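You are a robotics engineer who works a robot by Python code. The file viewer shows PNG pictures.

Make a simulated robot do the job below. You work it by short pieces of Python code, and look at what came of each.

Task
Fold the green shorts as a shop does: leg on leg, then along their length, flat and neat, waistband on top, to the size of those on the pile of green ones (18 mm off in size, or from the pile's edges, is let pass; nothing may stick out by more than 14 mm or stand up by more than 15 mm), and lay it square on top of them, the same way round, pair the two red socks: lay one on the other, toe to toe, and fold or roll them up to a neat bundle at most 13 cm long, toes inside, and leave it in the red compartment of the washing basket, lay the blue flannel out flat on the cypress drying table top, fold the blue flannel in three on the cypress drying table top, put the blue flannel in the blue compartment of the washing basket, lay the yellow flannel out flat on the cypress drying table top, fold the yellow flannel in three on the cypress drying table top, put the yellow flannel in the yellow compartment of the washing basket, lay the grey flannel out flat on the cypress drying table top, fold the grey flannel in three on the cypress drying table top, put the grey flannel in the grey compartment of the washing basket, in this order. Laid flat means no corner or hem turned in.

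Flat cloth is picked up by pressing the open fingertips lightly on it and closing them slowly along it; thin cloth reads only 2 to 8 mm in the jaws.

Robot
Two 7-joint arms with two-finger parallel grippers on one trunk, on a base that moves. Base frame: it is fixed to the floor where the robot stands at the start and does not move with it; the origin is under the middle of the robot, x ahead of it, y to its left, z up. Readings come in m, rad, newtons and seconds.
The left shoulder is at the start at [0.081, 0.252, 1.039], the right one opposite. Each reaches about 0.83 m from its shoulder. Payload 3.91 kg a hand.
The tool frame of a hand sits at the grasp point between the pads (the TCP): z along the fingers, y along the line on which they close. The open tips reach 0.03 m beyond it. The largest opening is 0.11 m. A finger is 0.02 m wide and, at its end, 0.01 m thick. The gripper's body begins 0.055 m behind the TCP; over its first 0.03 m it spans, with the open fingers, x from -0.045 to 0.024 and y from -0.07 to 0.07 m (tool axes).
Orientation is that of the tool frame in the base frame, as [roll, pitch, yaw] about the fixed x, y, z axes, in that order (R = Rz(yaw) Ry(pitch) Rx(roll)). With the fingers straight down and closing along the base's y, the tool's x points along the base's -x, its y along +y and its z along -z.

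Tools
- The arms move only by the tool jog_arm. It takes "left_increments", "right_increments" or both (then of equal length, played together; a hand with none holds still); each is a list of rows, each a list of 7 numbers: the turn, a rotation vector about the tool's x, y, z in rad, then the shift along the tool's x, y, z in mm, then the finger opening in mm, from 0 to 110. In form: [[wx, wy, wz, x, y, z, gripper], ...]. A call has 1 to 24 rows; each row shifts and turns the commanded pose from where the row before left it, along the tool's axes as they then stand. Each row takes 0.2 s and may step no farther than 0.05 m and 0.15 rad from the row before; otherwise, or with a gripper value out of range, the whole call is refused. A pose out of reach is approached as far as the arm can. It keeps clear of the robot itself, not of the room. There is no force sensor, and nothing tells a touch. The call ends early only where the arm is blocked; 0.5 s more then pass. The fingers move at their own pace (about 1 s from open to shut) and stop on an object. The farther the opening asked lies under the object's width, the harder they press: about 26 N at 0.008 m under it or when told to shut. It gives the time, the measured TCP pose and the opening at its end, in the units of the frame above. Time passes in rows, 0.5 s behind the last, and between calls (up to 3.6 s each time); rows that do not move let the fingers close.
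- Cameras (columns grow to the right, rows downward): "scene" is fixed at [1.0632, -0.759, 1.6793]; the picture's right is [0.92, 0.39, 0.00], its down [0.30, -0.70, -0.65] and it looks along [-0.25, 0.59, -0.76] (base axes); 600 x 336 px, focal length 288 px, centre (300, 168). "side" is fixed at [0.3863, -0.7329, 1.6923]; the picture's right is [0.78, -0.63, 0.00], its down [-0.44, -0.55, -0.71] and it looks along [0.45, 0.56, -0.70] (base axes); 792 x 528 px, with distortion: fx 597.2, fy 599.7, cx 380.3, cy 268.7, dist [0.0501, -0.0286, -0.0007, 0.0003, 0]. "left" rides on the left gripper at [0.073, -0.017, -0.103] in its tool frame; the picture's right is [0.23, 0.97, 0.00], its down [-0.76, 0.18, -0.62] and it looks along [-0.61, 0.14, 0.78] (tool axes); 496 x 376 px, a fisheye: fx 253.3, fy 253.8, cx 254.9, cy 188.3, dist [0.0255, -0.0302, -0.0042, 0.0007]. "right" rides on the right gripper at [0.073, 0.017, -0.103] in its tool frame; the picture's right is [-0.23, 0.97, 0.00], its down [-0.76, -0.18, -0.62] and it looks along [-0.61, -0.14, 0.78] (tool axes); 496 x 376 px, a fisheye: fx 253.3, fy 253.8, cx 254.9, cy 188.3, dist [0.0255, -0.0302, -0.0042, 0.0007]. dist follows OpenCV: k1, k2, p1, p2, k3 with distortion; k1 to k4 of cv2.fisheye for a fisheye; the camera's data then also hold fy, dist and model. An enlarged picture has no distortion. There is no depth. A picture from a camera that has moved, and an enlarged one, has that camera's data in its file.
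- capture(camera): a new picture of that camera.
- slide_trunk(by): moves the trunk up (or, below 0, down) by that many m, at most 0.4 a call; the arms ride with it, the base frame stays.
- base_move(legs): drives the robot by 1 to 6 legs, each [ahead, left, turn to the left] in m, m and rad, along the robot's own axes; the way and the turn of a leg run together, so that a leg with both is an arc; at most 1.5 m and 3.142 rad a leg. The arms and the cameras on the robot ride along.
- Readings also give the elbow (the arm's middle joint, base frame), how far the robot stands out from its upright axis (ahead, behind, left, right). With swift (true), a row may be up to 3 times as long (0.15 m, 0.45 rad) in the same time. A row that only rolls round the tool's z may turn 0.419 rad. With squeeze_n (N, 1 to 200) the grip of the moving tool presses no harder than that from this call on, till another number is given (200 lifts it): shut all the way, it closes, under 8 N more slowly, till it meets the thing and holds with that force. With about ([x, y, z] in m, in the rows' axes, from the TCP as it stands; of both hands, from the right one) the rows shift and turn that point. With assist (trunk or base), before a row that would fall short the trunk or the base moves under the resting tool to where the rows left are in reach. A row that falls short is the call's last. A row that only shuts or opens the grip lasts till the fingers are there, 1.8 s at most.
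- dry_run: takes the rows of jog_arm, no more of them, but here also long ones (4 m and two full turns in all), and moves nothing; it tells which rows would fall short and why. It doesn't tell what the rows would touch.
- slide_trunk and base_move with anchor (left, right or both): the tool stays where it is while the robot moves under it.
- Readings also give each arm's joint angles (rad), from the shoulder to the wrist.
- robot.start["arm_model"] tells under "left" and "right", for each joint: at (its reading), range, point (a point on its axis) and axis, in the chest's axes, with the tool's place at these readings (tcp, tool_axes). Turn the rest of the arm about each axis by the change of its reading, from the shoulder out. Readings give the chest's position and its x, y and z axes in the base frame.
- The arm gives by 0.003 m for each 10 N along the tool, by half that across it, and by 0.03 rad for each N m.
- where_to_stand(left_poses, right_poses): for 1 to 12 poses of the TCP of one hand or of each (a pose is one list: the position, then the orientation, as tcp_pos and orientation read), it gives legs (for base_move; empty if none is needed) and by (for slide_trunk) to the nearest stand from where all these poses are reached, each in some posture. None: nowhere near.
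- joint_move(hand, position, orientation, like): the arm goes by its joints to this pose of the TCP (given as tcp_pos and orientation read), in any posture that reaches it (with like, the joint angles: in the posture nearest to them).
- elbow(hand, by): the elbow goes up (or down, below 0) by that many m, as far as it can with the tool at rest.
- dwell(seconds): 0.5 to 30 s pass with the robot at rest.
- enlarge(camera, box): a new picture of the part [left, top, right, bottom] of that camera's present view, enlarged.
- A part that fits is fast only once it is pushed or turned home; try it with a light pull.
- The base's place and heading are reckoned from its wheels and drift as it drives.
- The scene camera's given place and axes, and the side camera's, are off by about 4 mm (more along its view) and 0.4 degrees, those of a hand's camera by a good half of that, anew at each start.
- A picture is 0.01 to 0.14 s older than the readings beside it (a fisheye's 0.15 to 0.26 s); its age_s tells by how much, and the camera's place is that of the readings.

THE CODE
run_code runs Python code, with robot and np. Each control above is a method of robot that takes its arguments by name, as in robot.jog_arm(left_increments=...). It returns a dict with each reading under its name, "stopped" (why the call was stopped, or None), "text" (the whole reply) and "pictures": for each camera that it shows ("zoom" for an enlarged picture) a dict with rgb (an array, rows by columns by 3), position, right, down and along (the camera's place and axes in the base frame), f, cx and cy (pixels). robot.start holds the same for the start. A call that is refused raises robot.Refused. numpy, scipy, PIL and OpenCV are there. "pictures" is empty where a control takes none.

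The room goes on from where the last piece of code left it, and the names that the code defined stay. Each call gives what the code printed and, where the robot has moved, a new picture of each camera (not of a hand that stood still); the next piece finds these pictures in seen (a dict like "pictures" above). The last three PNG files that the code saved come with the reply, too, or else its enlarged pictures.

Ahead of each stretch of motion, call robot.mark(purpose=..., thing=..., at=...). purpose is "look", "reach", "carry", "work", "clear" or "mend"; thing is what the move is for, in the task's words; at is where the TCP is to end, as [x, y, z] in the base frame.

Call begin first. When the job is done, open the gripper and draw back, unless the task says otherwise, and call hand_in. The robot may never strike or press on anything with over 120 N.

Request:
begin()

```text
The code runs in /workdir/runs/start0.
time_s: 0.0
left_tcp_pos: [0.4816, 0.3193, 1.1195]
left_orientation: [3.14, 0.001, -3.139]
left_grip_width: 0.1099
left_joint angles: [2.754, 0.899, -1.574, 1.604, -1.157, 2.011, -2.344]
left_elbow: [0.271, 0.4947, 1.1693]
right_tcp_pos: [0.3599, -0.0551, 1.113]
right_orientation: [3.14, 0.002, -3.141]
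right_grip_width: 0.11
right_joint angles: [2.491, 0.305, -1.079, 1.855, -1.052, 2.011, -1.393]
right_elbow: [0.3837, -0.3265, 1.1591]
trunk travel left (down, up): [-0.3, 0.214]
robot x, y, heading: [0.0012, 0.0009, 0.004]
stands out: [0.535, 0.316, 0.562, 0.395]
chest position: [0.0643, -0.001, 1.0504]
chest axes: [[0.8328, 0.0, -0.5536], [0.0, 1.0, 0.0], [0.5536, 0.0, 0.8328]]
at 0 s; pictures: scene, right, left, side
```

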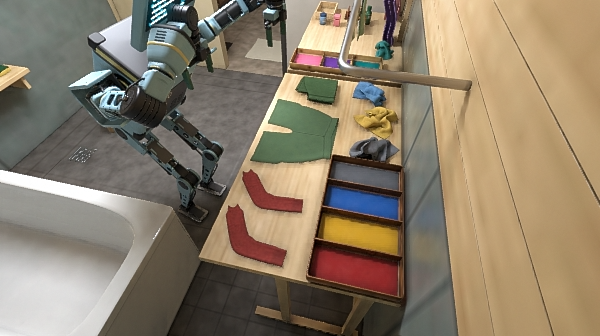

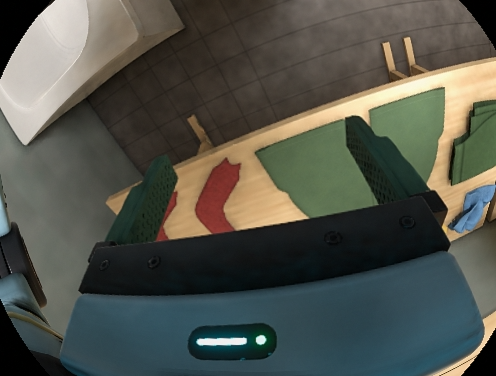

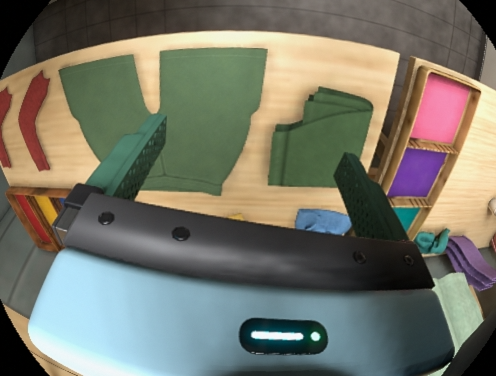

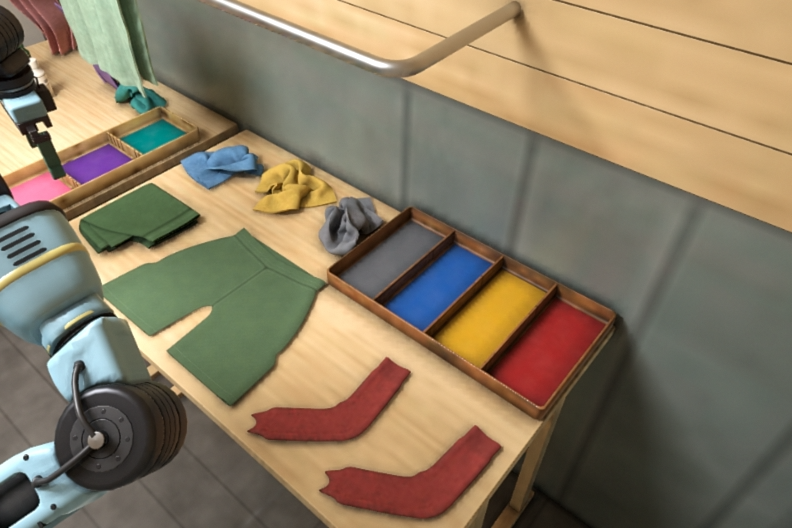

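```python
import json
s=robot.start
for k,v in s.items():
    if k=='pictures':
        for c,p in v.items():
            print(c,{a:(b if a!='rgb' else b.shape) for a,b in p.items()})
    else: print(k,v)
r=robot.enlarge(camera='side',box=[60,150,360,420])
r=robot.enlarge(camera='side',box=[60,160,230,280])
r=robot.enlarge(camera='scene',box=[240,60,420,180])
print(r['text'])
```

```text
stopped None
text time_s: 0.0
left_tcp_pos: [0.4816, 0.3193, 1.1195]
left_orientation: [3.14, 0.001, -3.139]
left_grip_width: 0.1099
left_joint angles: [2.754, 0.899, -1.574, 1.604, -1.157, 2.011, -2.344]
left_elbow: [0.271, 0.4947, 1.1693]
right_tcp_pos: [0.3599, -0.0551, 1.113]
right_orientation: [3.14, 0.002, -3.141]
right_grip_width: 0.11
right_joint angles: [2.491, 0.305, -1.079, 1.855, -1.052, 2.011, -1.393]
right_elbow: [0.3837, -0.3265, 1.1591]
trunk travel left (down, up): [-0.3, 0.214]
robot x, y, heading: [0.0012, 0.0009, 0.004]
stands out: [0.535, 0.316, 0.562, 0.395]
chest position: [0.0643, -0.001, 1.0504]
chest axes: [[0.8328, 0.0, -0.5536], [0.0, 1.0, 0.0], [0.5536, 0.0, 0.8328]]
time_s 0.0
left_tcp_pos [0.4816, 0.3193, 1.1195]
left_orientation [3.14, 0.001, -3.139]
left_grip_width 0.1099
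left_joint angles [2.754, 0.899, -1.574, 1.604, -1.157, 2.011, -2.344]
left_elbow [0.271, 0.4947, 1.1693]
right_tcp_pos [0.3599, -0.0551, 1.113]
right_orientation [3.14, 0.002, -3.141]
right_grip_width 0.11
right_joint angles [2.491, 0.305, -1.079, 1.855, -1.052, 2.011, -1.393]
right_elbow [0.3837, -0.3265, 1.1591]
trunk travel left (down, up) [-0.3, 0.214]
robot x, y, heading [0.0012, 0.0009, 0.004]
stands out [0.535, 0.316, 0.562, 0.395]
chest position [0.0643, -0.001, 1.0504]
chest axes [[0.8328, 0.0, -0.5536], [0.0, 1.0, 0.0], [0.5536, 0.0, 0.8328]]
scene {'position': array([ 1.0632, -0.759 ,  1.6793]), 'right': array([0.919 , 0.3942, 0.    ]), 'down': array([ 0.3007, -0.7011, -0.6465]), 'along': array([-0.2548,  0.5942, -0.7629]), 'f': 287.8, 'cx': 300.0, 'cy': 168.0, 'age_s': 0.066, 'rgb': (336, 600, 3)}
right {'position': array([ 0.2898, -0.0376,  1.2166]), 'right': array([ 0.2278,  0.9737, -0.0011]), 'down': array([ 0.7616, -0.1775,  0.6233]), 'along': array([ 0.6066, -0.1429, -0.782 ]), 'f': 253.3, 'cx': 254.9, 'cy': 188.3, 'fy': 253.8, 'dist': array([ 0.0255, -0.0302, -0.0042,  0.0007]), 'model': 'fisheye', 'age_s': 0.184, 'rgb': (376, 496, 3)}
left {'position': array([0.4091, 0.301 , 1.2222]), 'right': array([-0.2281,  0.9737, -0.    ]), 'down': array([0.7603, 0.1781, 0.6246]), 'along': array([ 0.6081,  0.1424, -0.7809]), 'f': 253.3, 'cx': 254.9, 'cy': 188.3, 'fy': 253.8, 'dist': array([ 0.0255, -0.0302, -0.0042,  0.0007]), 'model': 'fisheye', 'age_s': 0.223, 'rgb': (376, 496, 3)}
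side {'position': array([ 0.3863, -0.7329,  1.6923]), 'right': array([ 0.7803, -0.6254,  0.    ]), 'down': array([-0.4379, -0.5464, -0.7139]), 'along': array([ 0.4464,  0.5571, -0.7003]), 'f': 597.2, 'cx': 380.3, 'cy': 268.7, 'fy': 599.7, 'dist': array([ 0.0501, -0.0286, -0.0007,  0.0003,  0.    ]), 'model': 'radial', 'age_s': 0.076, 'rgb': (528, 792, 3)}
arm_model {'left': {'at': [2.75361, 0.89972, -1.57429, 1.60308, -1.15768, 2.00992, -2.34415], 'range': [[-1.15192, 2.96706], [-0.40143, 2.56563], [-2.56563, 2.56563], [0.03491, 2.51327], [-2.86234, 2.86234], [-2.00713, 2.00713], [-3.00197, 3.00197]], 'point': [[0.02, 0.182, 0.0], [0.02, 0.252, 0.0], [0.0435, 0.3302, 0.0575], [0.1073, 0.494, 0.2133], [0.1433, 0.4532, 0.3005], [0.2042, 0.3181, 0.4477], [0.2347, 0.3181, 0.4019]], 'axis': [[0.0, -1.0, 0.0], [-0.9257, 0.0, 0.3783], [-0.2353, -0.7831, -0.5757], [0.9247, 0.0021, -0.3808], [-0.2917, 0.6469, -0.7046], [0.5955, 0.6993, 0.3955], [-0.5535, 0.0003, 0.8328]], 'slides': [False, False, False, False, False, False, False], 'tcp': [0.3094, 0.3181, 0.2895], 'tool_axes': [[-0.8328, -0.0011, -0.5535], [-0.0007, 1.0, -0.0009], [0.5535, -0.0003, -0.8328]]}, 'right': {'at': [2.49076, 0.30508, -1.07879, 1.85459, -1.05331, 2.00992, -1.3933], 'range': [[-1.15192, 2.96706], [-0.40143, 2.56563], [-2.56563, 2.56563], [0.03491, 2.51327], [-2.86234, 2.86234], [-2.00713, 2.00713], [-3.00197, 3.00197]], 'point': [[0.02, -0.182, 0.0], [0.02, -0.252, 0.0], [0.0777, -0.282, 0.0758], [0.2058, -0.3268, 0.2675], [0.1844, -0.2408, 0.3195], [0.1074, -0.0546, 0.3748], [0.1379, -0.0546, 0.329]], 'axis': [[0.0, -1.0, 0.0], [0.7956, 0.0, -0.6058], [0.5778, -0.3004, 0.7589], [-0.7872, -0.4507, 0.421], [-0.3686, 0.8911, 0.2646], [-0.8191, -0.1768, -0.5457], [0.5545, -0.0007, -0.8322]], 'slides': [False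, False, False, False, False, False, False], 'tcp': [0.2128, -0.0547, 0.2167], 'tool_axes': [[-0.8322, -0.0002, -0.5545], [0.0002, 1.0, -0.0006], [0.5545, -0.0007, -0.8322]]}}
2.80 times; it has an f, cx and cy of its own
at 0 s; pictures: 002_zoom.png, 003_zoom.png, 004_zoom.png
```

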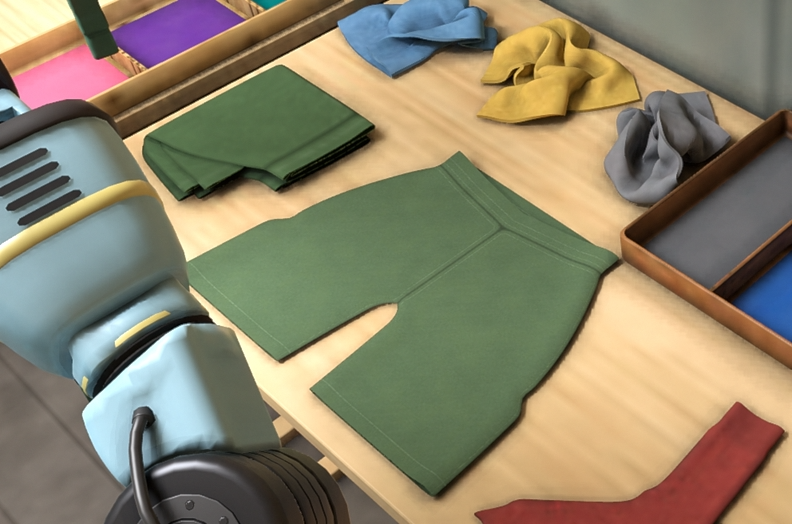

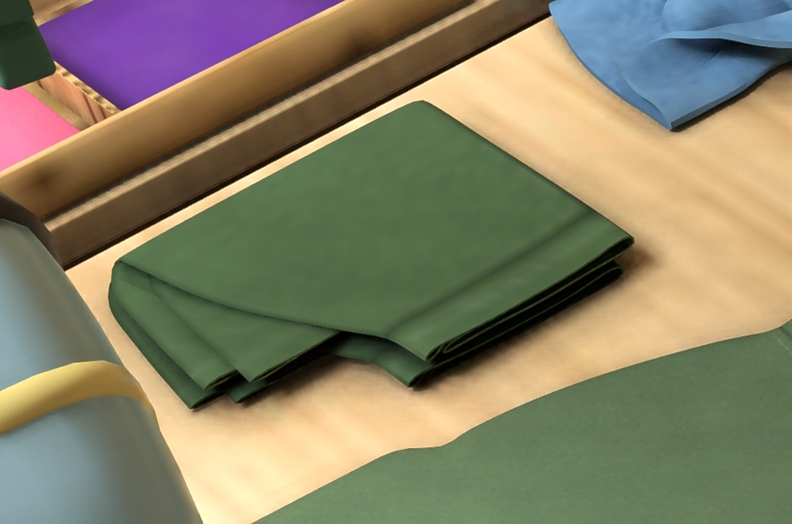

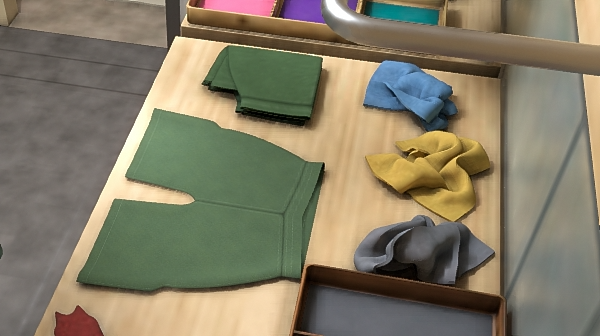

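```python
import cv2
from PIL import Image
from scipy.spatial.transform import Rotation as Rot
np.set_printoptions(precision=4,suppress=True,linewidth=150)
def proj(p,X):
    X=np.asarray(X,float); sh=X.shape[:-1]; X=X.reshape(-1,3)-p['position']
    R=np.array([p['right'],p['down'],p['along']]); c=X@R.T
    x=c[:,0]/c[:,2]; y=c[:,1]/c[:,2]
    d=p.get('dist'); m=p.get('model')
    if d is not None and m=='fisheye':
        r=np.hypot(c[:,0],c[:,1]); th=np.arctan2(r,c[:,2])
        td=th*(1+d[0]*th**2+d[1]*th**4+d[2]*th**6+d[3]*th**8)
        x=c[:,0]/np.maximum(r,1e-9)*td; y=c[:,1]/np.maximum(r,1e-9)*td
    elif d is not None:
        r2=x*x+y*y; k=1+d[0]*r2+d[1]*r2*r2+d[4]*r2**3
        x,y=x*k+2*d[2]*x*y+d[3]*(r2+2*x*x), y*k+d[2]*(r2+2*y*y)+2*d[3]*x*y
    return np.stack([p['f']*x+p['cx'],p.get('fy',p['f'])*y+p['cy']],-1).reshape(sh+(2,))
def ray(p,uv):
    uv=np.asarray(uv,float).reshape(-1,1,2)
    K=np.array([[p['f'],0,p['cx']],[0,p.get('fy',p['f']),p['cy']],[0,0,1.]])
    d=p.get('dist'); m=p.get('model')
    if d is not None and m=='fisheye': n=cv2.fisheye.undistortPoints(uv,K,np.array(d,float))
    elif d is not None: n=cv2.undistortPoints(uv,K,np.array(d,float))
    else: n=cv2.undistortPoints(uv,K,None)
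    n=n.reshape(-1,2); v=np.c_[n,np.ones(len(n))]@np.array([p['right'],p['down'],p['along']])
    return v/np.linalg.norm(v,axis=1)[:,None]
def onz(p,uv,z):
    v=ray(p,uv); t=(z-p['position'][2])/v[:,2]
    return (p['position']+v*t[:,None]).squeeze()
def tri(*obs):
    A=np.zeros((3,3));b=np.zeros(3);L=[]
    for p,uv in obs:
        v=ray(p,uv)[0];M=np.eye(3)-np.outer(v,v);A+=M;b+=M@p['position'];L.append((M,p['position']))
    X=np.linalg.solve(A,b); return X,[round(float(np.linalg.norm(M@(X-o))),4) for M,o in L]
def zoom(cam,box):
    return robot.enlarge(camera=cam,box=[int(round(b)) for b in box])['pictures']['zoom']
def save(name,img): Image.fromarray(np.asarray(img).astype(np.uint8)).save(name)
def ortho(p,x0,x1,y0,y1,z,res=0.001,grid=0.05):
    # picture: up = +x, left = +y
    xs=np.arange(x1,x0,-res); ys=np.arange(y1,y0,-res)
    Y,X=np.meshgrid(ys,xs); uv=proj(p,np.stack([X,Y,np.full_like(X,z)],-1)).astype(np.float32)
    im=cv2.remap(np.ascontiguousarray(p['rgb']),uv[...,0],uv[...,1],cv2.INTER_CUBIC)
    if grid:
        o=im.copy()
        for x in np.arange(np.ceil(x0/grid)*grid,x1,grid):
            r=int(round((x1-x)/res)); cv2.line(o,(0,r),(im.shape[1],r),(255,255,255),1)
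        for y in np.arange(np.ceil(y0/grid)*grid,y1,grid):
            c=int(round((y1-y)/res)); cv2.line(o,(c,0),(c,im.shape[0]),(255,255,255),1)
        im=cv2.addWeighted(o,0.25,im,0.75,0)
        for x in np.arange(np.ceil(x0/grid)*grid,x1,grid):
            r=int(round((x1-x)/res)); cv2.putText(im,'%.2f'%x,(2,r-2),0,0.4,(255,255,0),1)
        for y in np.arange(np.ceil(y0/grid)*grid,y1,grid):
            c=int(round((y1-y)/res)); cv2.putText(im,'%.2f'%y,(c+2,12),0,0.4,(0,255,255),1)
    return im
P0=robot.start['pictures']
zs=zoom('side',[60,150,360,420]); zc=zoom('scene',[240,60,420,180]); zl=zoom('left',[40,30,400,240])
print({k:v for k,v in zs.items() if k!='rgb'})
print({k:v for k,v in zl.items() if k!='rgb'})
for a,b in [((460,151),(325,163)),((620,260),(304,279)),((433,496),(77,283)),((310,389),(114,199)),((279,361),(125,178)),((398,303),(195,199))]:
    print(tri((zs,a),(zc,b)))
```

```text
{'position': array([ 0.3863, -0.7329,  1.6923]), 'right': array([ 0.7803, -0.6254,  0.    ]), 'down': array([-0.4379, -0.5464, -0.7139]), 'along': array([ 0.4464,  0.5571, -0.7003]), 'f': 1166.4, 'cx': 724.9, 'cy': 230.2, 'age_s': 0.076}
{'position': array([0.4091, 0.301 , 1.2222]), 'right': array([-0.2281,  0.9737, -0.    ]), 'down': array([0.7603, 0.1781, 0.6246]), 'along': array([ 0.6081,  0.1424, -0.7809]), 'f': 222.1, 'cx': 326.3, 'cy': 337.0, 'age_s': 0.223}
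(array([0.8092, 0.3096, 0.7719]), [0.0019, 0.0019])
(array([0.8617, 0.0499, 0.759 ]), [0.0033, 0.0033])
(array([ 0.5492, -0.0973,  0.765 ]), [0.0022, 0.0022])
(array([0.5136, 0.0898, 0.7657]), [0.0025, 0.0025])
(array([0.5046, 0.1462, 0.763 ]), [0.0028, 0.0028])
(array([0.637 , 0.1428, 0.7639]), [0.0039, 0.0039])
at 0 s; pictures: 005_zoom.png, 006_zoom.png, 007_zoom.png
```

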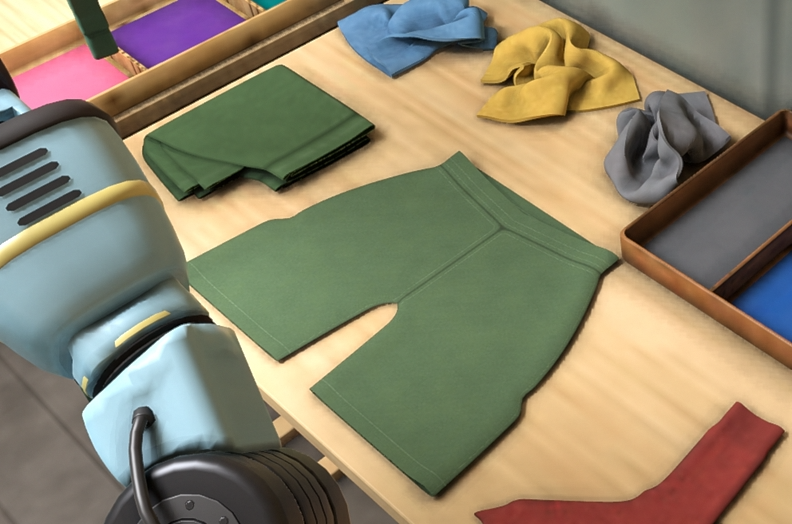

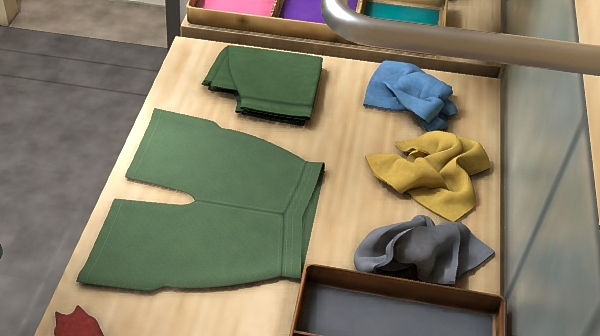

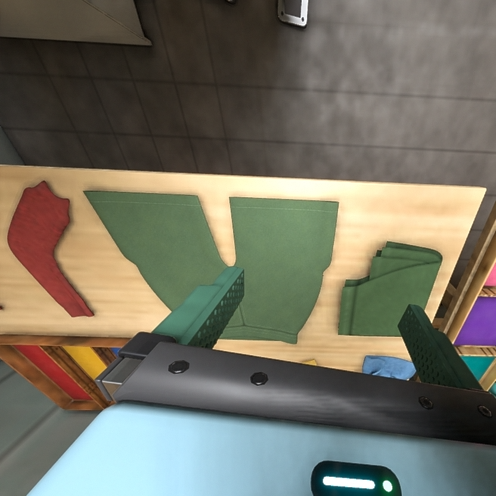

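```python
ZT=0.76
a=ortho(P0['side'],0.42,1.2,-0.7,0.7,ZT,res=0.0012)
b=ortho(P0['scene'],0.42,1.2,-0.7,0.7,ZT,res=0.0012)
c=ortho(P0['left'],0.42,1.2,-0.7,0.7,ZT,res=0.0012)
save('a.png',a);save('b.png',b);save('c.png',c)
for a_,b_,c_ in [((433,496),(77,283),(83,191)),((310,389),(114,199),(196,195)),((279,361),(125,178),(230,197)),((460,151),(325,163),(297,343))]:
    print(tri((zs,a_),(zc,b_),(zl,c_)),tri((zs,a_),(zl,c_)),tri((zc,b_),(zl,c_)))
```

```text
(array([ 0.5483, -0.0978,  0.7653]), [0.0021, 0.0027, 0.0019]) (array([ 0.548 , -0.0995,  0.7641]), [0.0011, 0.0011]) (array([ 0.5477, -0.0963,  0.7664]), [0.0019, 0.0019])
(array([0.5116, 0.0908, 0.764 ]), [0.003, 0.0031, 0.0032]) (array([0.5113, 0.0893, 0.7619]), [0.0024, 0.0024]) (array([0.5103, 0.0923, 0.7655]), [0.0025, 0.0025])
(array([0.5022, 0.1476, 0.7609]), [0.0035, 0.0035, 0.0037]) (array([0.5019, 0.1461, 0.7583]), [0.0028, 0.0028]) (array([0.5007, 0.1491, 0.7626]), [0.0029, 0.0029])
(array([0.8078, 0.3135, 0.7665]), [0.0032, 0.0035, 0.0045]) (array([0.809 , 0.3132, 0.7633]), [0.0033, 0.0033]) (array([0.8057, 0.3144, 0.7666]), [0.0036, 0.0036])
at 0 s; pictures: a.png, b.png, c.png
```

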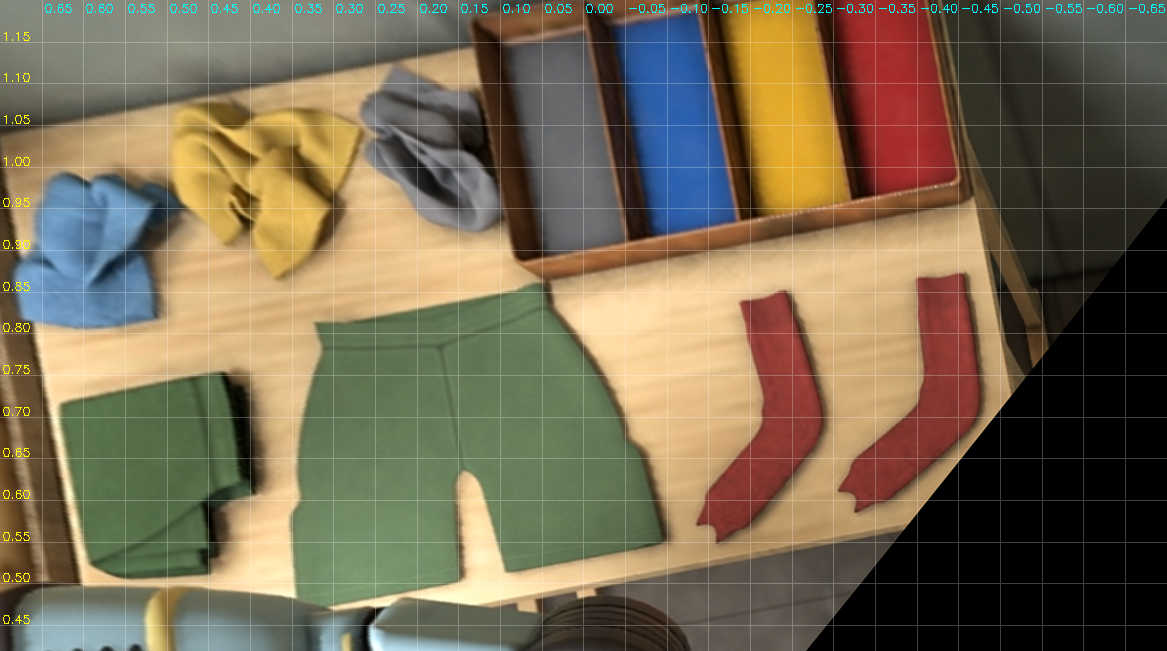

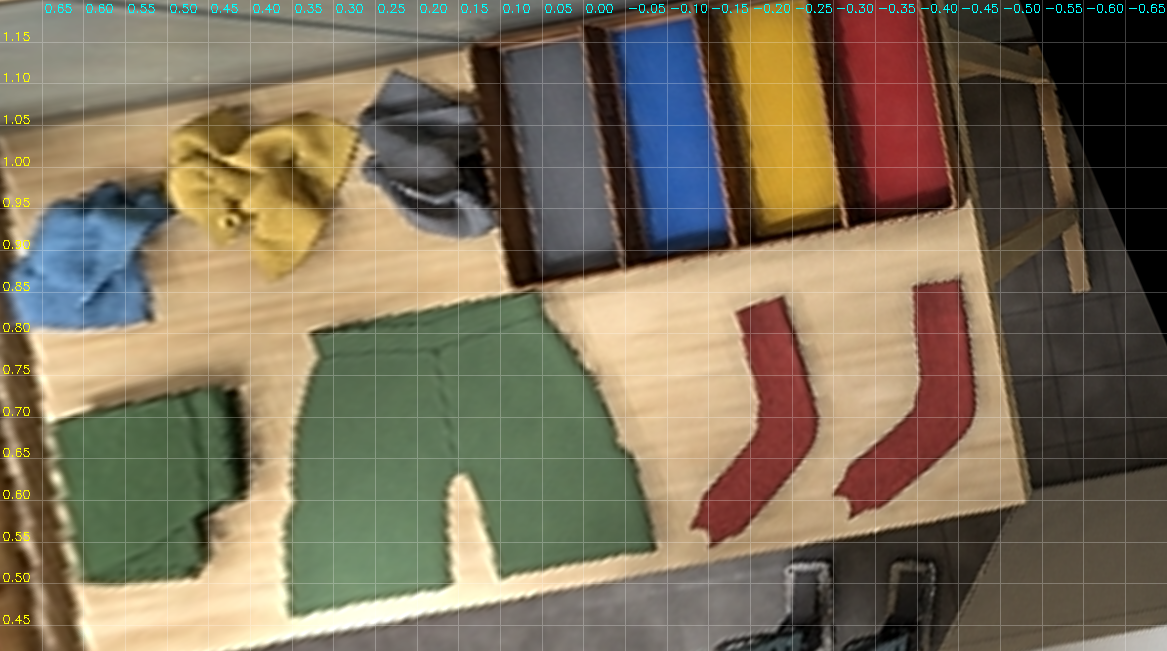

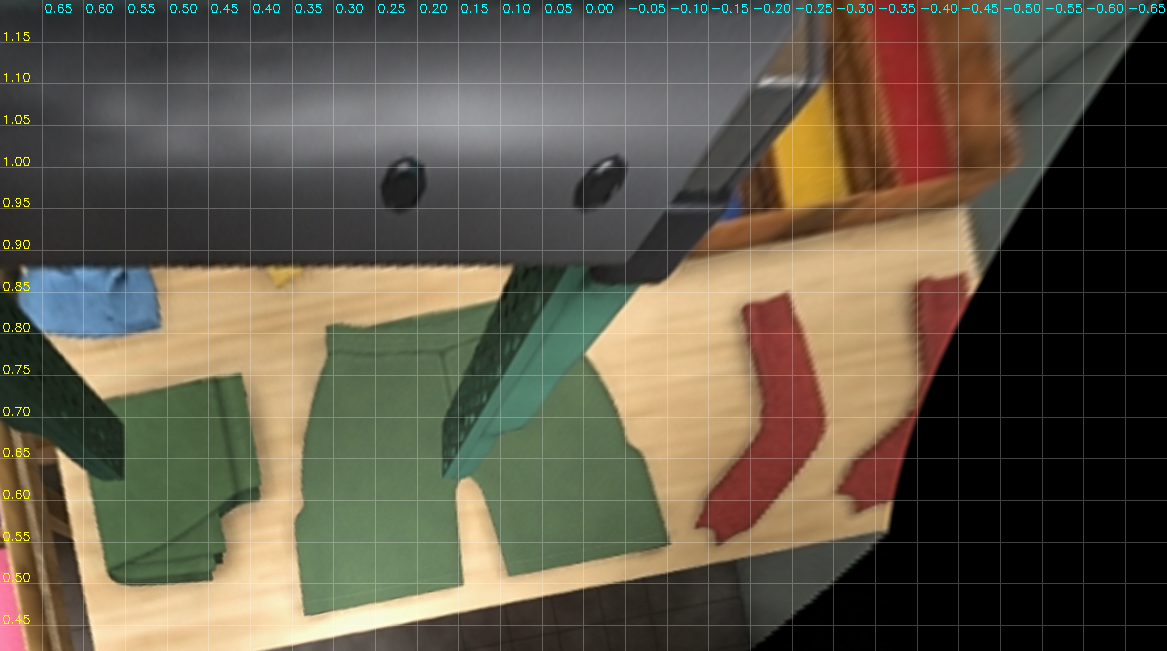

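```python
print('rail',tri((P0['side'],(400,68)),(P0['scene'],(346,64))),tri((P0['side'],(516,9)),(P0['scene'],(468,85))))
# table near edge from the left camera zoom
e=onz(zl,[(0,165),(485,186)],0.76); print(e, np.arctan2(e[0,0]-e[1,0],e[1,1]-e[0,1]))
e=onz(P0['scene'],[(199,257),(285.5,73)],0.76); print(e, np.arctan2(e[0,0]-e[1,0],e[1,1]-e[0,1]))
A=0.17
def T2B(u,v,z=None):
    x=np.cos(A)*u-np.sin(A)*v; y=np.sin(A)*u+np.cos(A)*v
    return np.stack([x,y],-1) if z is None else np.stack([x,y,np.zeros_like(x)+z],-1)
def B2T(X):
    X=np.asarray(X,float); o=X.copy(); o[...,0]=np.cos(A)*X[...,0]+np.sin(A)*X[...,1]; o[...,1]=-np.sin(A)*X[...,0]+np.cos(A)*X[...,1]; return o
def orthoT(p,u0,u1,v0,v1,z,res=0.0006,grid=0.05):
    us=u1-np.arange(int(round((u1-u0)/res)))*res; vs=v1-np.arange(int(round((v1-v0)/res)))*res
    V,U=np.meshgrid(vs,us); uv=proj(p,T2B(U,V,z)).astype(np.float32)
    im=cv2.remap(np.ascontiguousarray(p['rgb']),uv[...,0],uv[...,1],cv2.INTER_CUBIC)
    if grid:
        o=im.copy()
        for x in np.arange(np.ceil(u0/grid)*grid,u1,grid):
            r=int(round((u1-x)/res)); cv2.line(o,(0,r),(im.shape[1],r),(255,255,255),1)
        for y in np.arange(np.ceil(v0/grid)*grid,v1,grid):
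            c=int(round((v1-y)/res)); cv2.line(o,(c,0),(c,im.shape[0]),(255,255,255),1)
        im=cv2.addWeighted(o,0.25,im,0.75,0)
        for x in np.arange(np.ceil(u0/grid)*grid,u1,grid):
            r=int(round((u1-x)/res)); cv2.putText(im,'%.2f'%x,(2,r-2),0,0.4,(255,255,0),1)
        for y in np.arange(np.ceil(v0/grid)*grid,v1,grid):
            c=int(round((v1-y)/res)); cv2.putText(im,'%.2f'%y,(c+2,12),0,0.4,(0,255,255),1)
    return im
def zoomT(cam,p,u0,u1,v0,v1,z=0.765,m=4):
    c=proj(p,T2B(np.array([u0,u0,u1,u1,u0,u1,(u0+u1)/2,(u0+u1)/2]),np.array([v0,v1,v0,v1,(v0+v1)/2,(v0+v1)/2,v0,v1]),z))
    H,W=p['rgb'].shape[:2]
    b=[max(0,c[:,0].min()-m),max(0,c[:,1].min()-m),min(W,c[:,0].max()+m),min(H,c[:,1].max()+m)]
    return zoom(cam,b)
z1=zoom('left',[250,60,400,210]); z2=zoom('left',[130,30,300,200]); z3=zoomT('side',P0['side'],0.48,0.92,-0.22,0.3)
save('a.png',orthoT(z1,0.52,0.9,0.24,0.56,0.785,res=0.0005)); save('b.png',orthoT(z2,0.48,0.92,-0.05,0.3,0.763)); save('c.png',orthoT(z3,0.48,0.92,-0.22,0.3,0.763))
```

```text
rail (array([ 0.9107, -0.121 ,  1.3033]), [0.0044, 0.0044]) (array([ 1.1911, -0.0856,  1.3004]), [0.0006, 0.0006])
[[ 0.5386 -0.2202  0.76  ]
 [ 0.3816  0.5759  0.76  ]] 0.19478272468607005
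[[ 0.6008 -0.5308  0.76  ]
 [ 0.3934  0.589   0.76  ]] 0.18310929698538353
at 0 s; pictures: a.png, b.png, c.png
```

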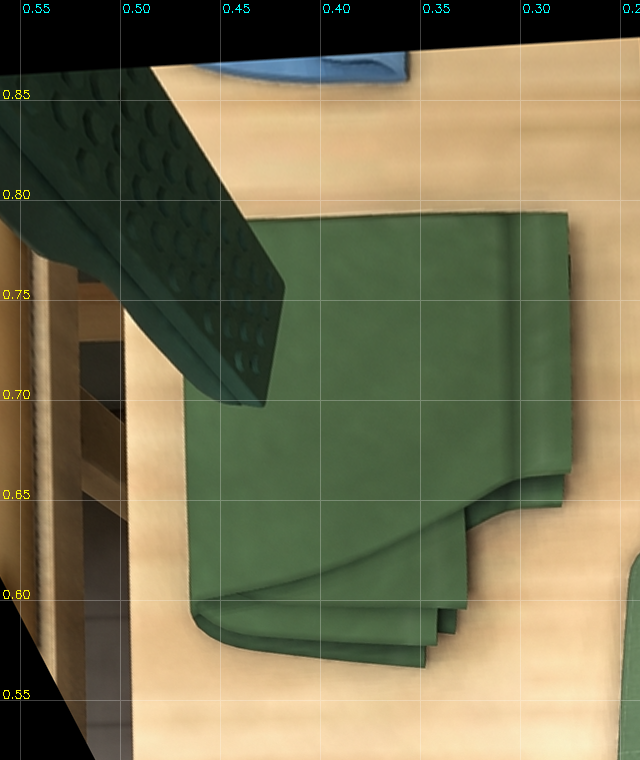

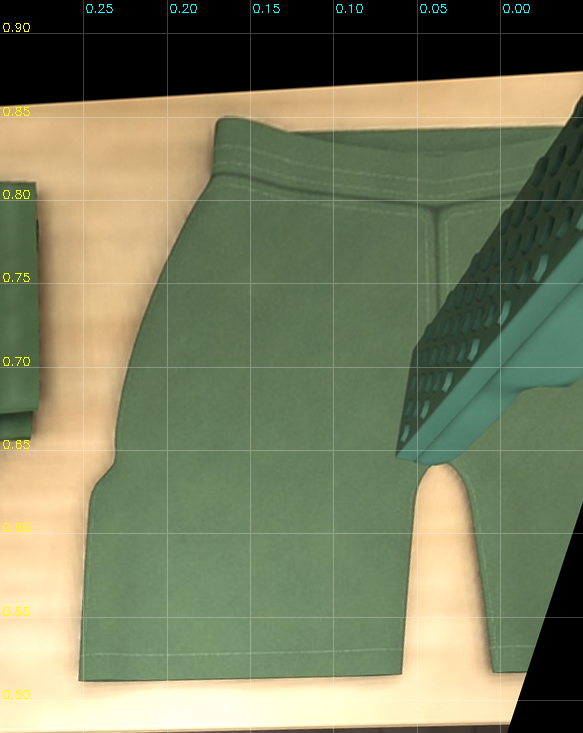

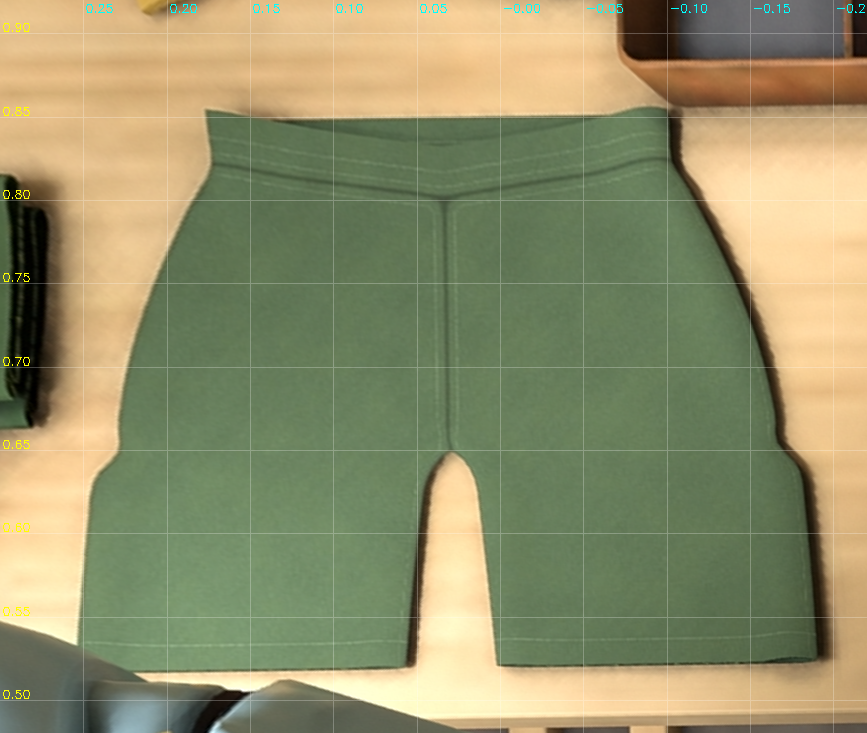

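```python
A=0.186
p1=zoom('side',[72,168,208,258]); p2=zoom('scene',[285,68,350,112]); p3=zoom('left',[262,78,382,198])
```

```text
at 0 s; pictures: 011_zoom.png, 012_zoom.png, 013_zoom.png
```

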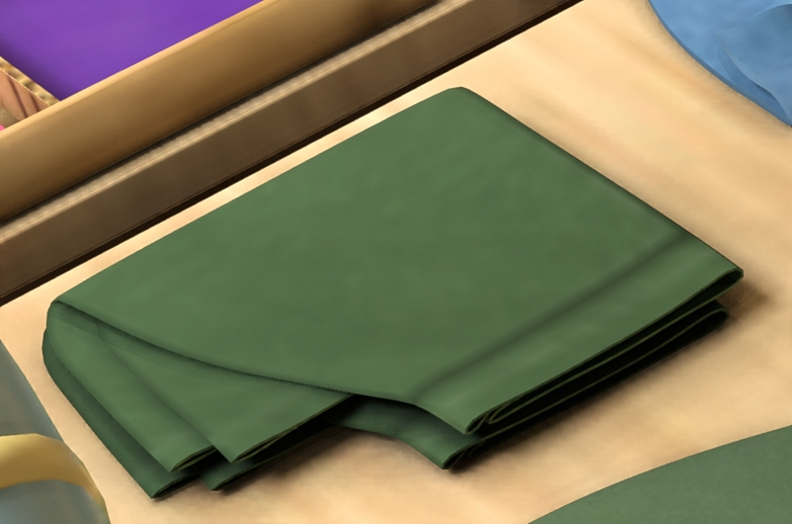

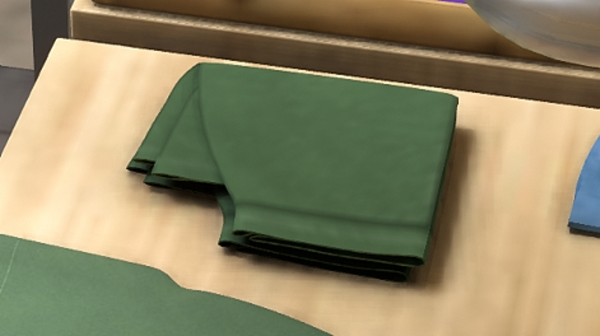

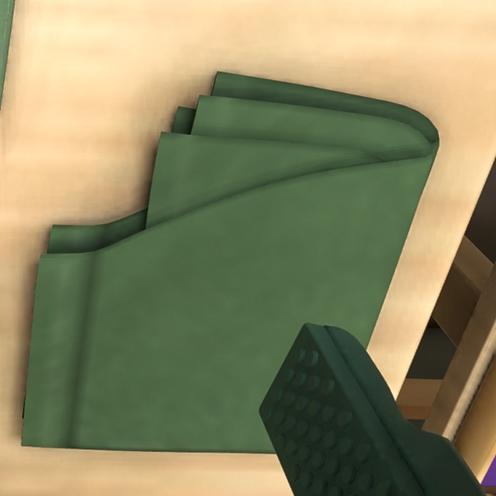

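```python
def T(*o):
    X,r=tri(*o); return B2T(X),r
print('wb far',T((p1,(742,271)),(p2,(424,261)),(p3,(21,445))),T((p1,(742,271)),(p3,(21,445))))
print('wb near',T((p1,(466,431)),(p2,(233,233)),(p3,(40,256))),T((p1,(466,431)),(p3,(40,256))))
print('wb near low',T((p1,(443,466)),(p2,(219,244)),(p3,(52,226))))
print('hem1',T((p1,(230,461)),(p2,(152,172)),(p3,(161,133))))
print('hem2',T((p1,(170,470)),(p2,(131,160)),(p3,(199,96))))
print('hem2 low',T((p1,(152,497)),(p2,(126,168)),(p3,(217,72))))
print('fold near',T((p1,(55,300)),(p2,(198,64)),(p3,(435,152))))
print('fold far',T((p1,(462,87)),(p2,(458,96))))
print('tablecorner',T((p2,(57,38)),(zl,(486,187))))
save('a.png',orthoT(p3,0.52,0.86,0.24,0.52,0.80,res=0.0005)); save('b.png',orthoT(p1,0.52,0.86,0.24,0.52,0.80,res=0.0005)); save('c.png',orthoT(z3,0.48,0.92,-0.22,0.3,0.763))
```

```text
wb far (array([0.8095, 0.2659, 0.7762]), [0.0021, 0.0036, 0.0039]) (array([0.8099, 0.2655, 0.7735]), [0.0025, 0.0025])
wb near (array([0.6781, 0.2666, 0.7774]), [0.0019, 0.0044, 0.0048]) (array([0.677 , 0.2653, 0.7758]), [0.0029, 0.0029])
wb near low (array([0.6674, 0.2731, 0.7622]), [0.0019, 0.0043, 0.005])
hem1 (array([0.6089, 0.321 , 0.7781]), [0.002, 0.0052, 0.0051])
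hem2 (array([0.5911, 0.3365, 0.7757]), [0.0023, 0.0042, 0.005])
hem2 low (array([0.5841, 0.3473, 0.7602]), [0.0025, 0.005, 0.0054])
fold near (array([0.6134, 0.4605, 0.7782]), [0.0038, 0.0039, 0.006])
fold far (array([0.8072, 0.4551, 0.7829]), [0.0026, 0.0026])
tablecorner (array([0.4896, 0.5044, 0.757 ]), [0.0077, 0.0077])
at 0 s; pictures: a.png, b.png, c.png
```

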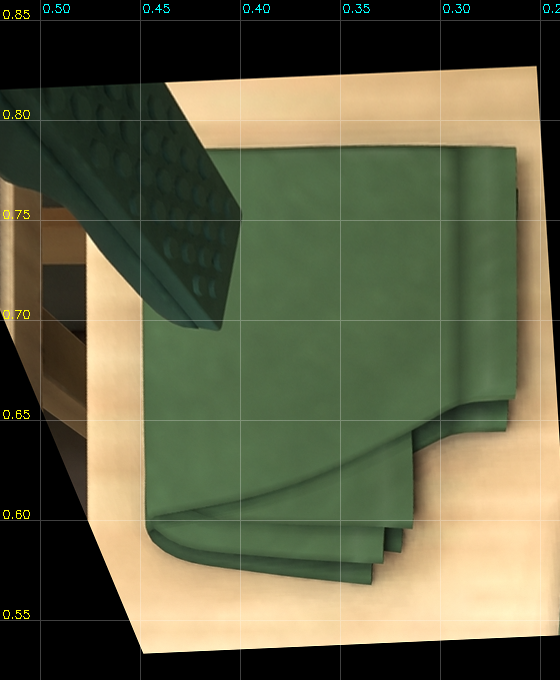

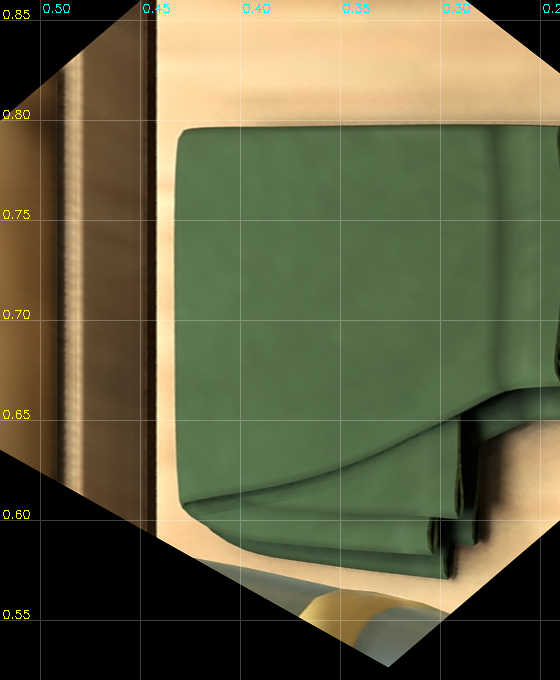

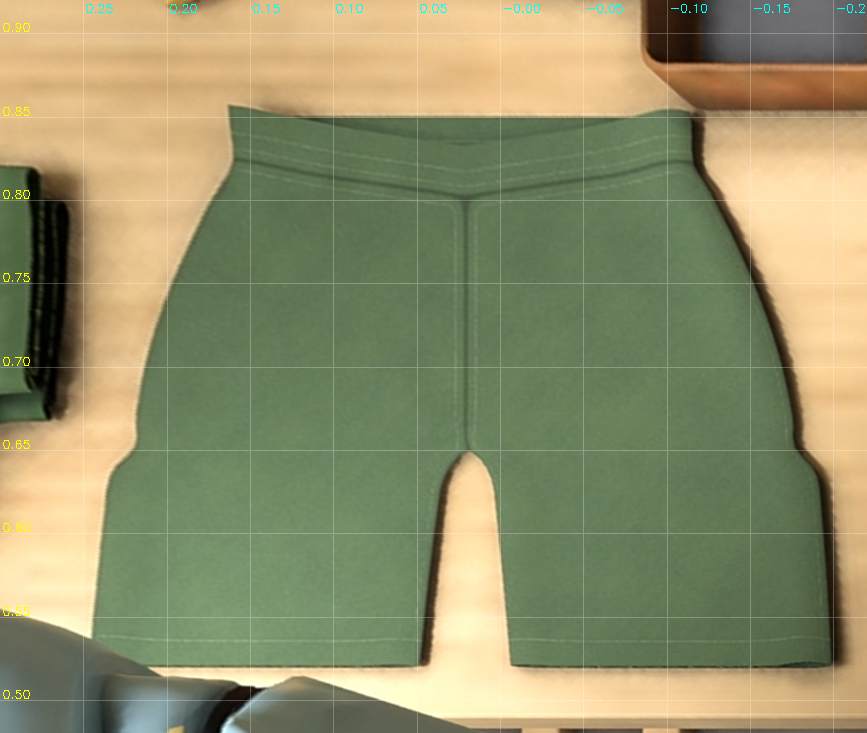

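```python
q1=zoom('side',[310,190,640,430]); q2=zoom('scene',[280,140,430,310]); q3=zoom('scene',[40,0,300,240])
print('foot',onz(zl,[(292,25),(280,20),(307,22)],0.03))
print('feet scene',onz(P0['scene'],[(223,193),(200,222),(181,207)],0.03))
def Rdown(yawT=0.0,roll=0.0,pitch=0.0):
    # yawT: turn about vertical from table axes; roll>0: hand leans to the right (-v); pitch>0: hand leans toward the robot (-u)
    R0=np.diag([-1.,1,-1])
    return Rot.from_euler('z',A).as_matrix()@Rot.from_euler('x',roll).as_matrix()@Rot.from_euler('y',-pitch).as_matrix()@Rot.from_euler('z',yawT).as_matrix()@R0
def pose6(u,v,z,R): return [float(x) for x in list(T2B(u,v,z))+list(Rot.from_matrix(R).as_euler('xyz'))]
for u in (0.85,0.95,1.0,1.05,1.1):
    try: print(u,robot.where_to_stand(left_poses=[pose6(u,0.2,0.79,Rdown())])['text'])
    except Exception as e: print(e)
```

```text
foot [[0.1038 0.1154 0.03  ]
 [0.1029 0.0766 0.03  ]
 [0.0869 0.1617 0.03  ]]
feet scene [[ 0.1076  0.1025  0.03  ]
 [ 0.0975 -0.1515  0.03  ]
 [-0.0888 -0.107   0.03  ]]
0.85 legs: [[0.225, 0.0, 0.0]]
by: 0.0
0.95 legs: [[0.3, 0.0, 0.0]]
by: -0.1
1.0 legs: [[0.375, 0.0, 0.0]]
by: 0.0
1.05 legs: [[0.45, -0.075, 0.0]]
by: 0.0
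1.1 legs: [[0.45, 0.075, 0.0], [0.0, 0.0, -0.262]]
by: 0.1
at 0 s; pictures: scene, side, 014_zoom.png, 015_zoom.png, 016_zoom.png
```

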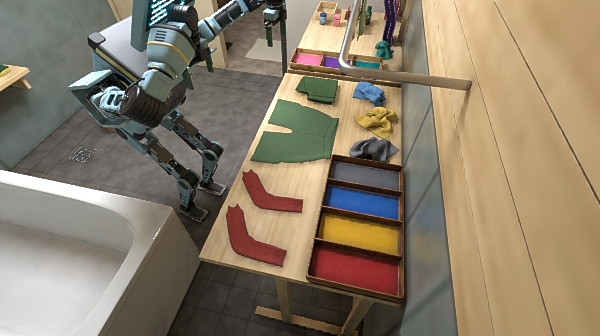

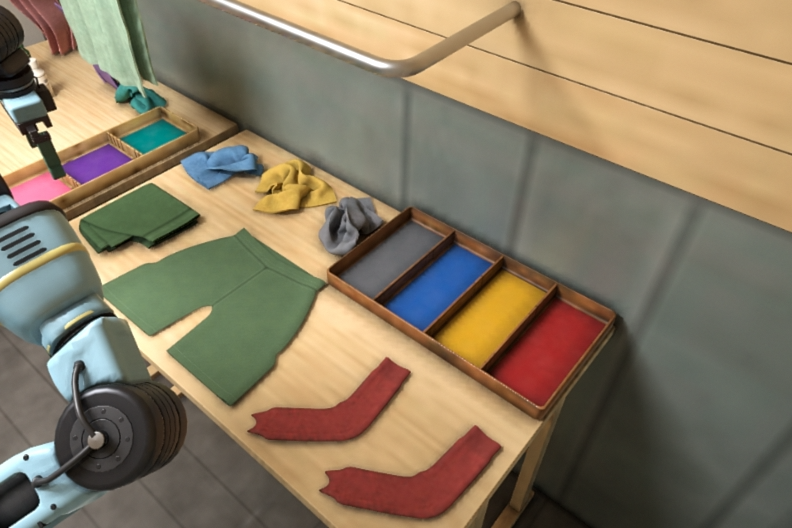

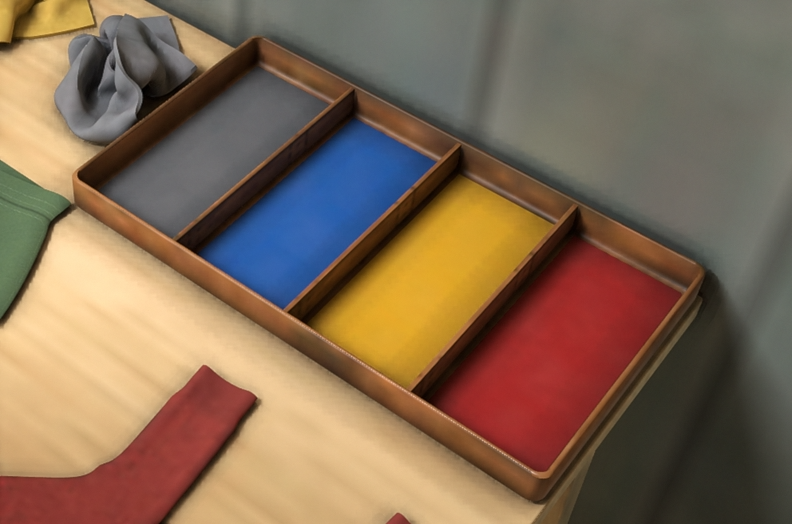

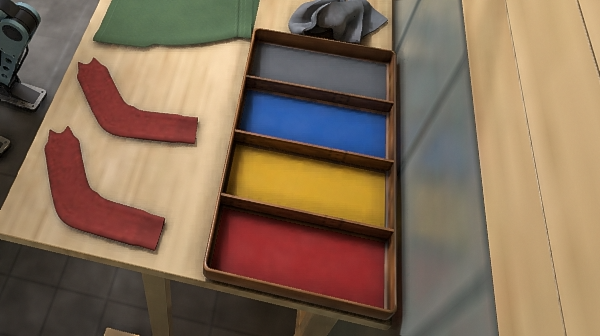

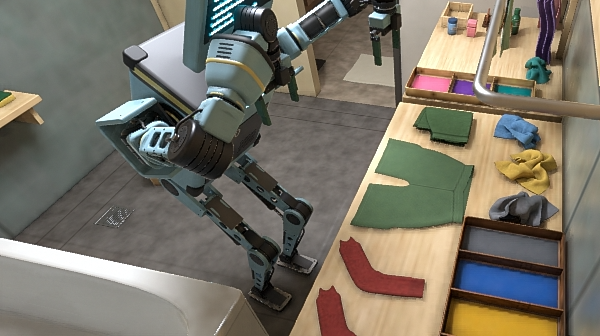

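```python
print('basket rim')
for a_,b_ in [((76,174),(256,31)),((257,38),(395,51)),((543,477),(206,268)),((704,269),(394,314)),((178,238),(247,77)),((287,309),(235,130)),((413,392),(222,194)),((352,89),(393,103)),((459,145),(393,162)),((575,206),(393,231))]:
    print(T((q1,a_),(q2,b_)))
print('floor',T((q1,(358,120)),(q2,(386,115))),T((q1,(579,235)),(q2,(384,243))))
print('table feet',B2T(onz(P0['right'],[(386,43),(408,38),(191,117)],0.03)))
print('other tray',T((P0['side'],(199,129)),(P0['scene'],(384,72))))
print('tub',B2T(onz(P0['scene'],[(172,207),(0,170),(199,250)],0.55)),B2T(onz(P0['right'],[(183,28),(88,97),(25,145)],0.0)),B2T(onz(P0['right'],[(25,145)],0.55)))
r=zoom('side',[0,90,250,240]); r2=zoom('scene',[275,35,405,95]); r3=zoom('left',[370,40,496,240])
```

```text
basket rim
(array([ 0.8608, -0.1169,  0.798 ]), [0.001, 0.001])
(array([ 1.146 , -0.1124,  0.795 ]), [0.0026, 0.0026])
(array([ 0.8574, -0.63  ,  0.7978]), [0.0017, 0.0017])
(array([ 1.1399, -0.634 ,  0.8009]), [0.0011, 0.0011])
(array([ 0.8613, -0.2467,  0.8   ]), [0.0007, 0.0007])
(array([ 0.859 , -0.3749,  0.8016]), [0.0014, 0.0014])
(array([ 0.8586, -0.5058,  0.8001]), [0.0034, 0.0034])
(array([ 1.1422, -0.2435,  0.7947]), [0.0, 0.0])
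(array([ 1.141 , -0.3747,  0.7959]), [0.0001, 0.0001])
(array([ 1.14  , -0.5042,  0.7965]), [0.0002, 0.0002])
floor (array([ 1.1351, -0.2576,  0.7677]), [0.0028, 0.0028]) (array([ 1.1314, -0.5179,  0.7738]), [0.001, 0.001])
table feet [[ 0.5848  0.4566  0.03  ]
 [ 0.5856  0.5913  0.03  ]
 [ 0.5884 -0.5842  0.03  ]]
other tray (array([1.0474, 0.5815, 0.784 ]), [0.0094, 0.0094])
tub [[ 0.1714 -0.367   0.55  ]
 [-0.7978 -0.355   0.55  ]
 [ 0.3849 -0.534   0.55  ]] [[ 0.1762 -0.4065  0.    ]
 [ 0.1894 -1.0759  0.    ]
 [ 0.1034 -1.8763  0.    ]] [ 0.1823 -1.069   0.55  ]
at 0 s; pictures: 023_zoom.png, 024_zoom.png, 025_zoom.png
```

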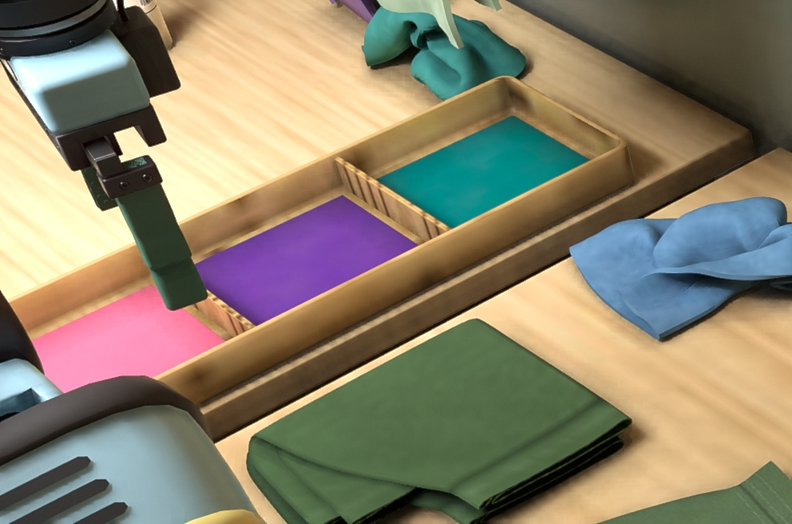

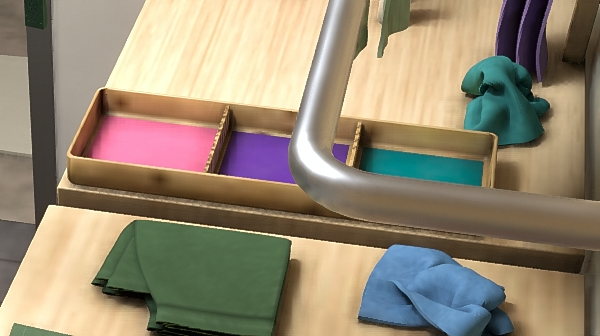

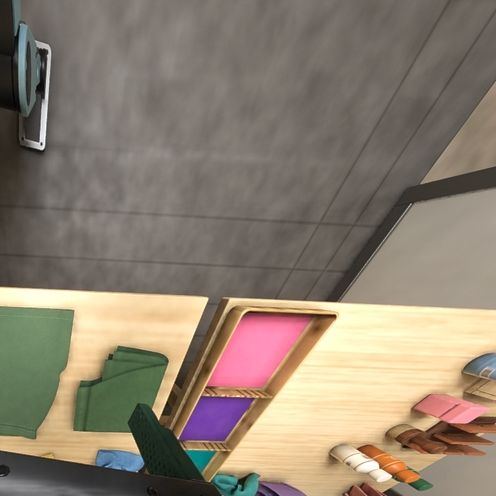

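```python
print('tray',T((r,(507,77)),(r2,(496,135))),T((r,(336,158)),(r2,(361,123))),T((r2,(69,156)),(r3,(238,308))),T((r2,(103,89)),(r3,(337,313))))
from scipy.optimize import least_squares
AM=robot.start['arm_model']
def fk(h,q):
    m=AM[h]; R=np.eye(3); t=np.zeros(3); pts=[]
    for i in range(7):
        p=np.array(m['point'][i]); ax=np.array(m['axis'][i]); ax=ax/np.linalg.norm(ax)
        pts.append(R@p+t)
        Ri=Rot.from_rotvec(ax*(q[i]-m['at'][i])).as_matrix()
        t=R@(p-Ri@p)+t; R=R@Ri
    return R@np.array(m['tcp'])+t, R@np.array(m['tool_axes']).T, np.array(pts)
s=robot.start
Cp=np.array(s['chest position']); Cx=np.array(s['chest axes'])
for h in ('left','right'):
    p,R,pts=fk(h,s[h+'_joint angles'])
    print(Cp+Cx.T@p, Cp+Cx@p, s[h+'_tcp_pos']); print(np.array(AM[h]['tool_axes']))
    print(Cx.T@R); print(Cp+pts@Cx)
```

```text
tray (array([1.0343, 0.7375, 0.7921]), [0.0019, 0.0019]) (array([0.8605, 0.7428, 0.7859]), [0.0015, 0.0015]) (array([0.5042, 0.5436, 0.8008]), [0.011, 0.011]) (array([0.5028, 0.7525, 0.7821]), [0.0093, 0.0093])
[0.4819 0.3167 1.1204] [0.1614 0.3167 1.4625] [0.4816, 0.3193, 1.1195]
[[-0.8328 -0.0011 -0.5535]
 [-0.0007  1.     -0.0009]
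 [ 0.5535 -0.0003 -0.8328]]
[[-1.      0.0005 -0.0007]
 [ 0.0005  1.      0.0008]
 [ 0.0007  0.0008 -1.    ]]
[[0.081  0.181  1.0393]
 [0.081  0.251  1.0393]
 [0.1324 0.3292 1.0743]
 [0.2718 0.4928 1.1688]
 [0.35   0.4519 1.2215]
 [0.4819 0.3165 1.3104]
 [0.482  0.3166 1.2553]]
[ 0.3612 -0.0559  1.113 ] [ 0.1215 -0.0559  1.3484] [0.3599, -0.0551, 1.113]
[[-0.8322 -0.0002 -0.5545]
 [ 0.0002  1.     -0.0006]
 [ 0.5545 -0.0007 -0.8322]]
[[-1.     -0.0008  0.0005]
 [-0.0008  1.     -0.0024]
 [-0.0005 -0.0023 -1.    ]]
[[ 0.081  -0.183   1.0393]
 [ 0.081  -0.253   1.0393]
 [ 0.171  -0.283   1.0705]
 [ 0.3838 -0.3278  1.1593]
 [ 0.3947 -0.2417  1.2144]
 [ 0.3611 -0.0555  1.303 ]
 [ 0.3611 -0.0556  1.248 ]]
at 0 s; pictures: none, as the robot has not moved
```

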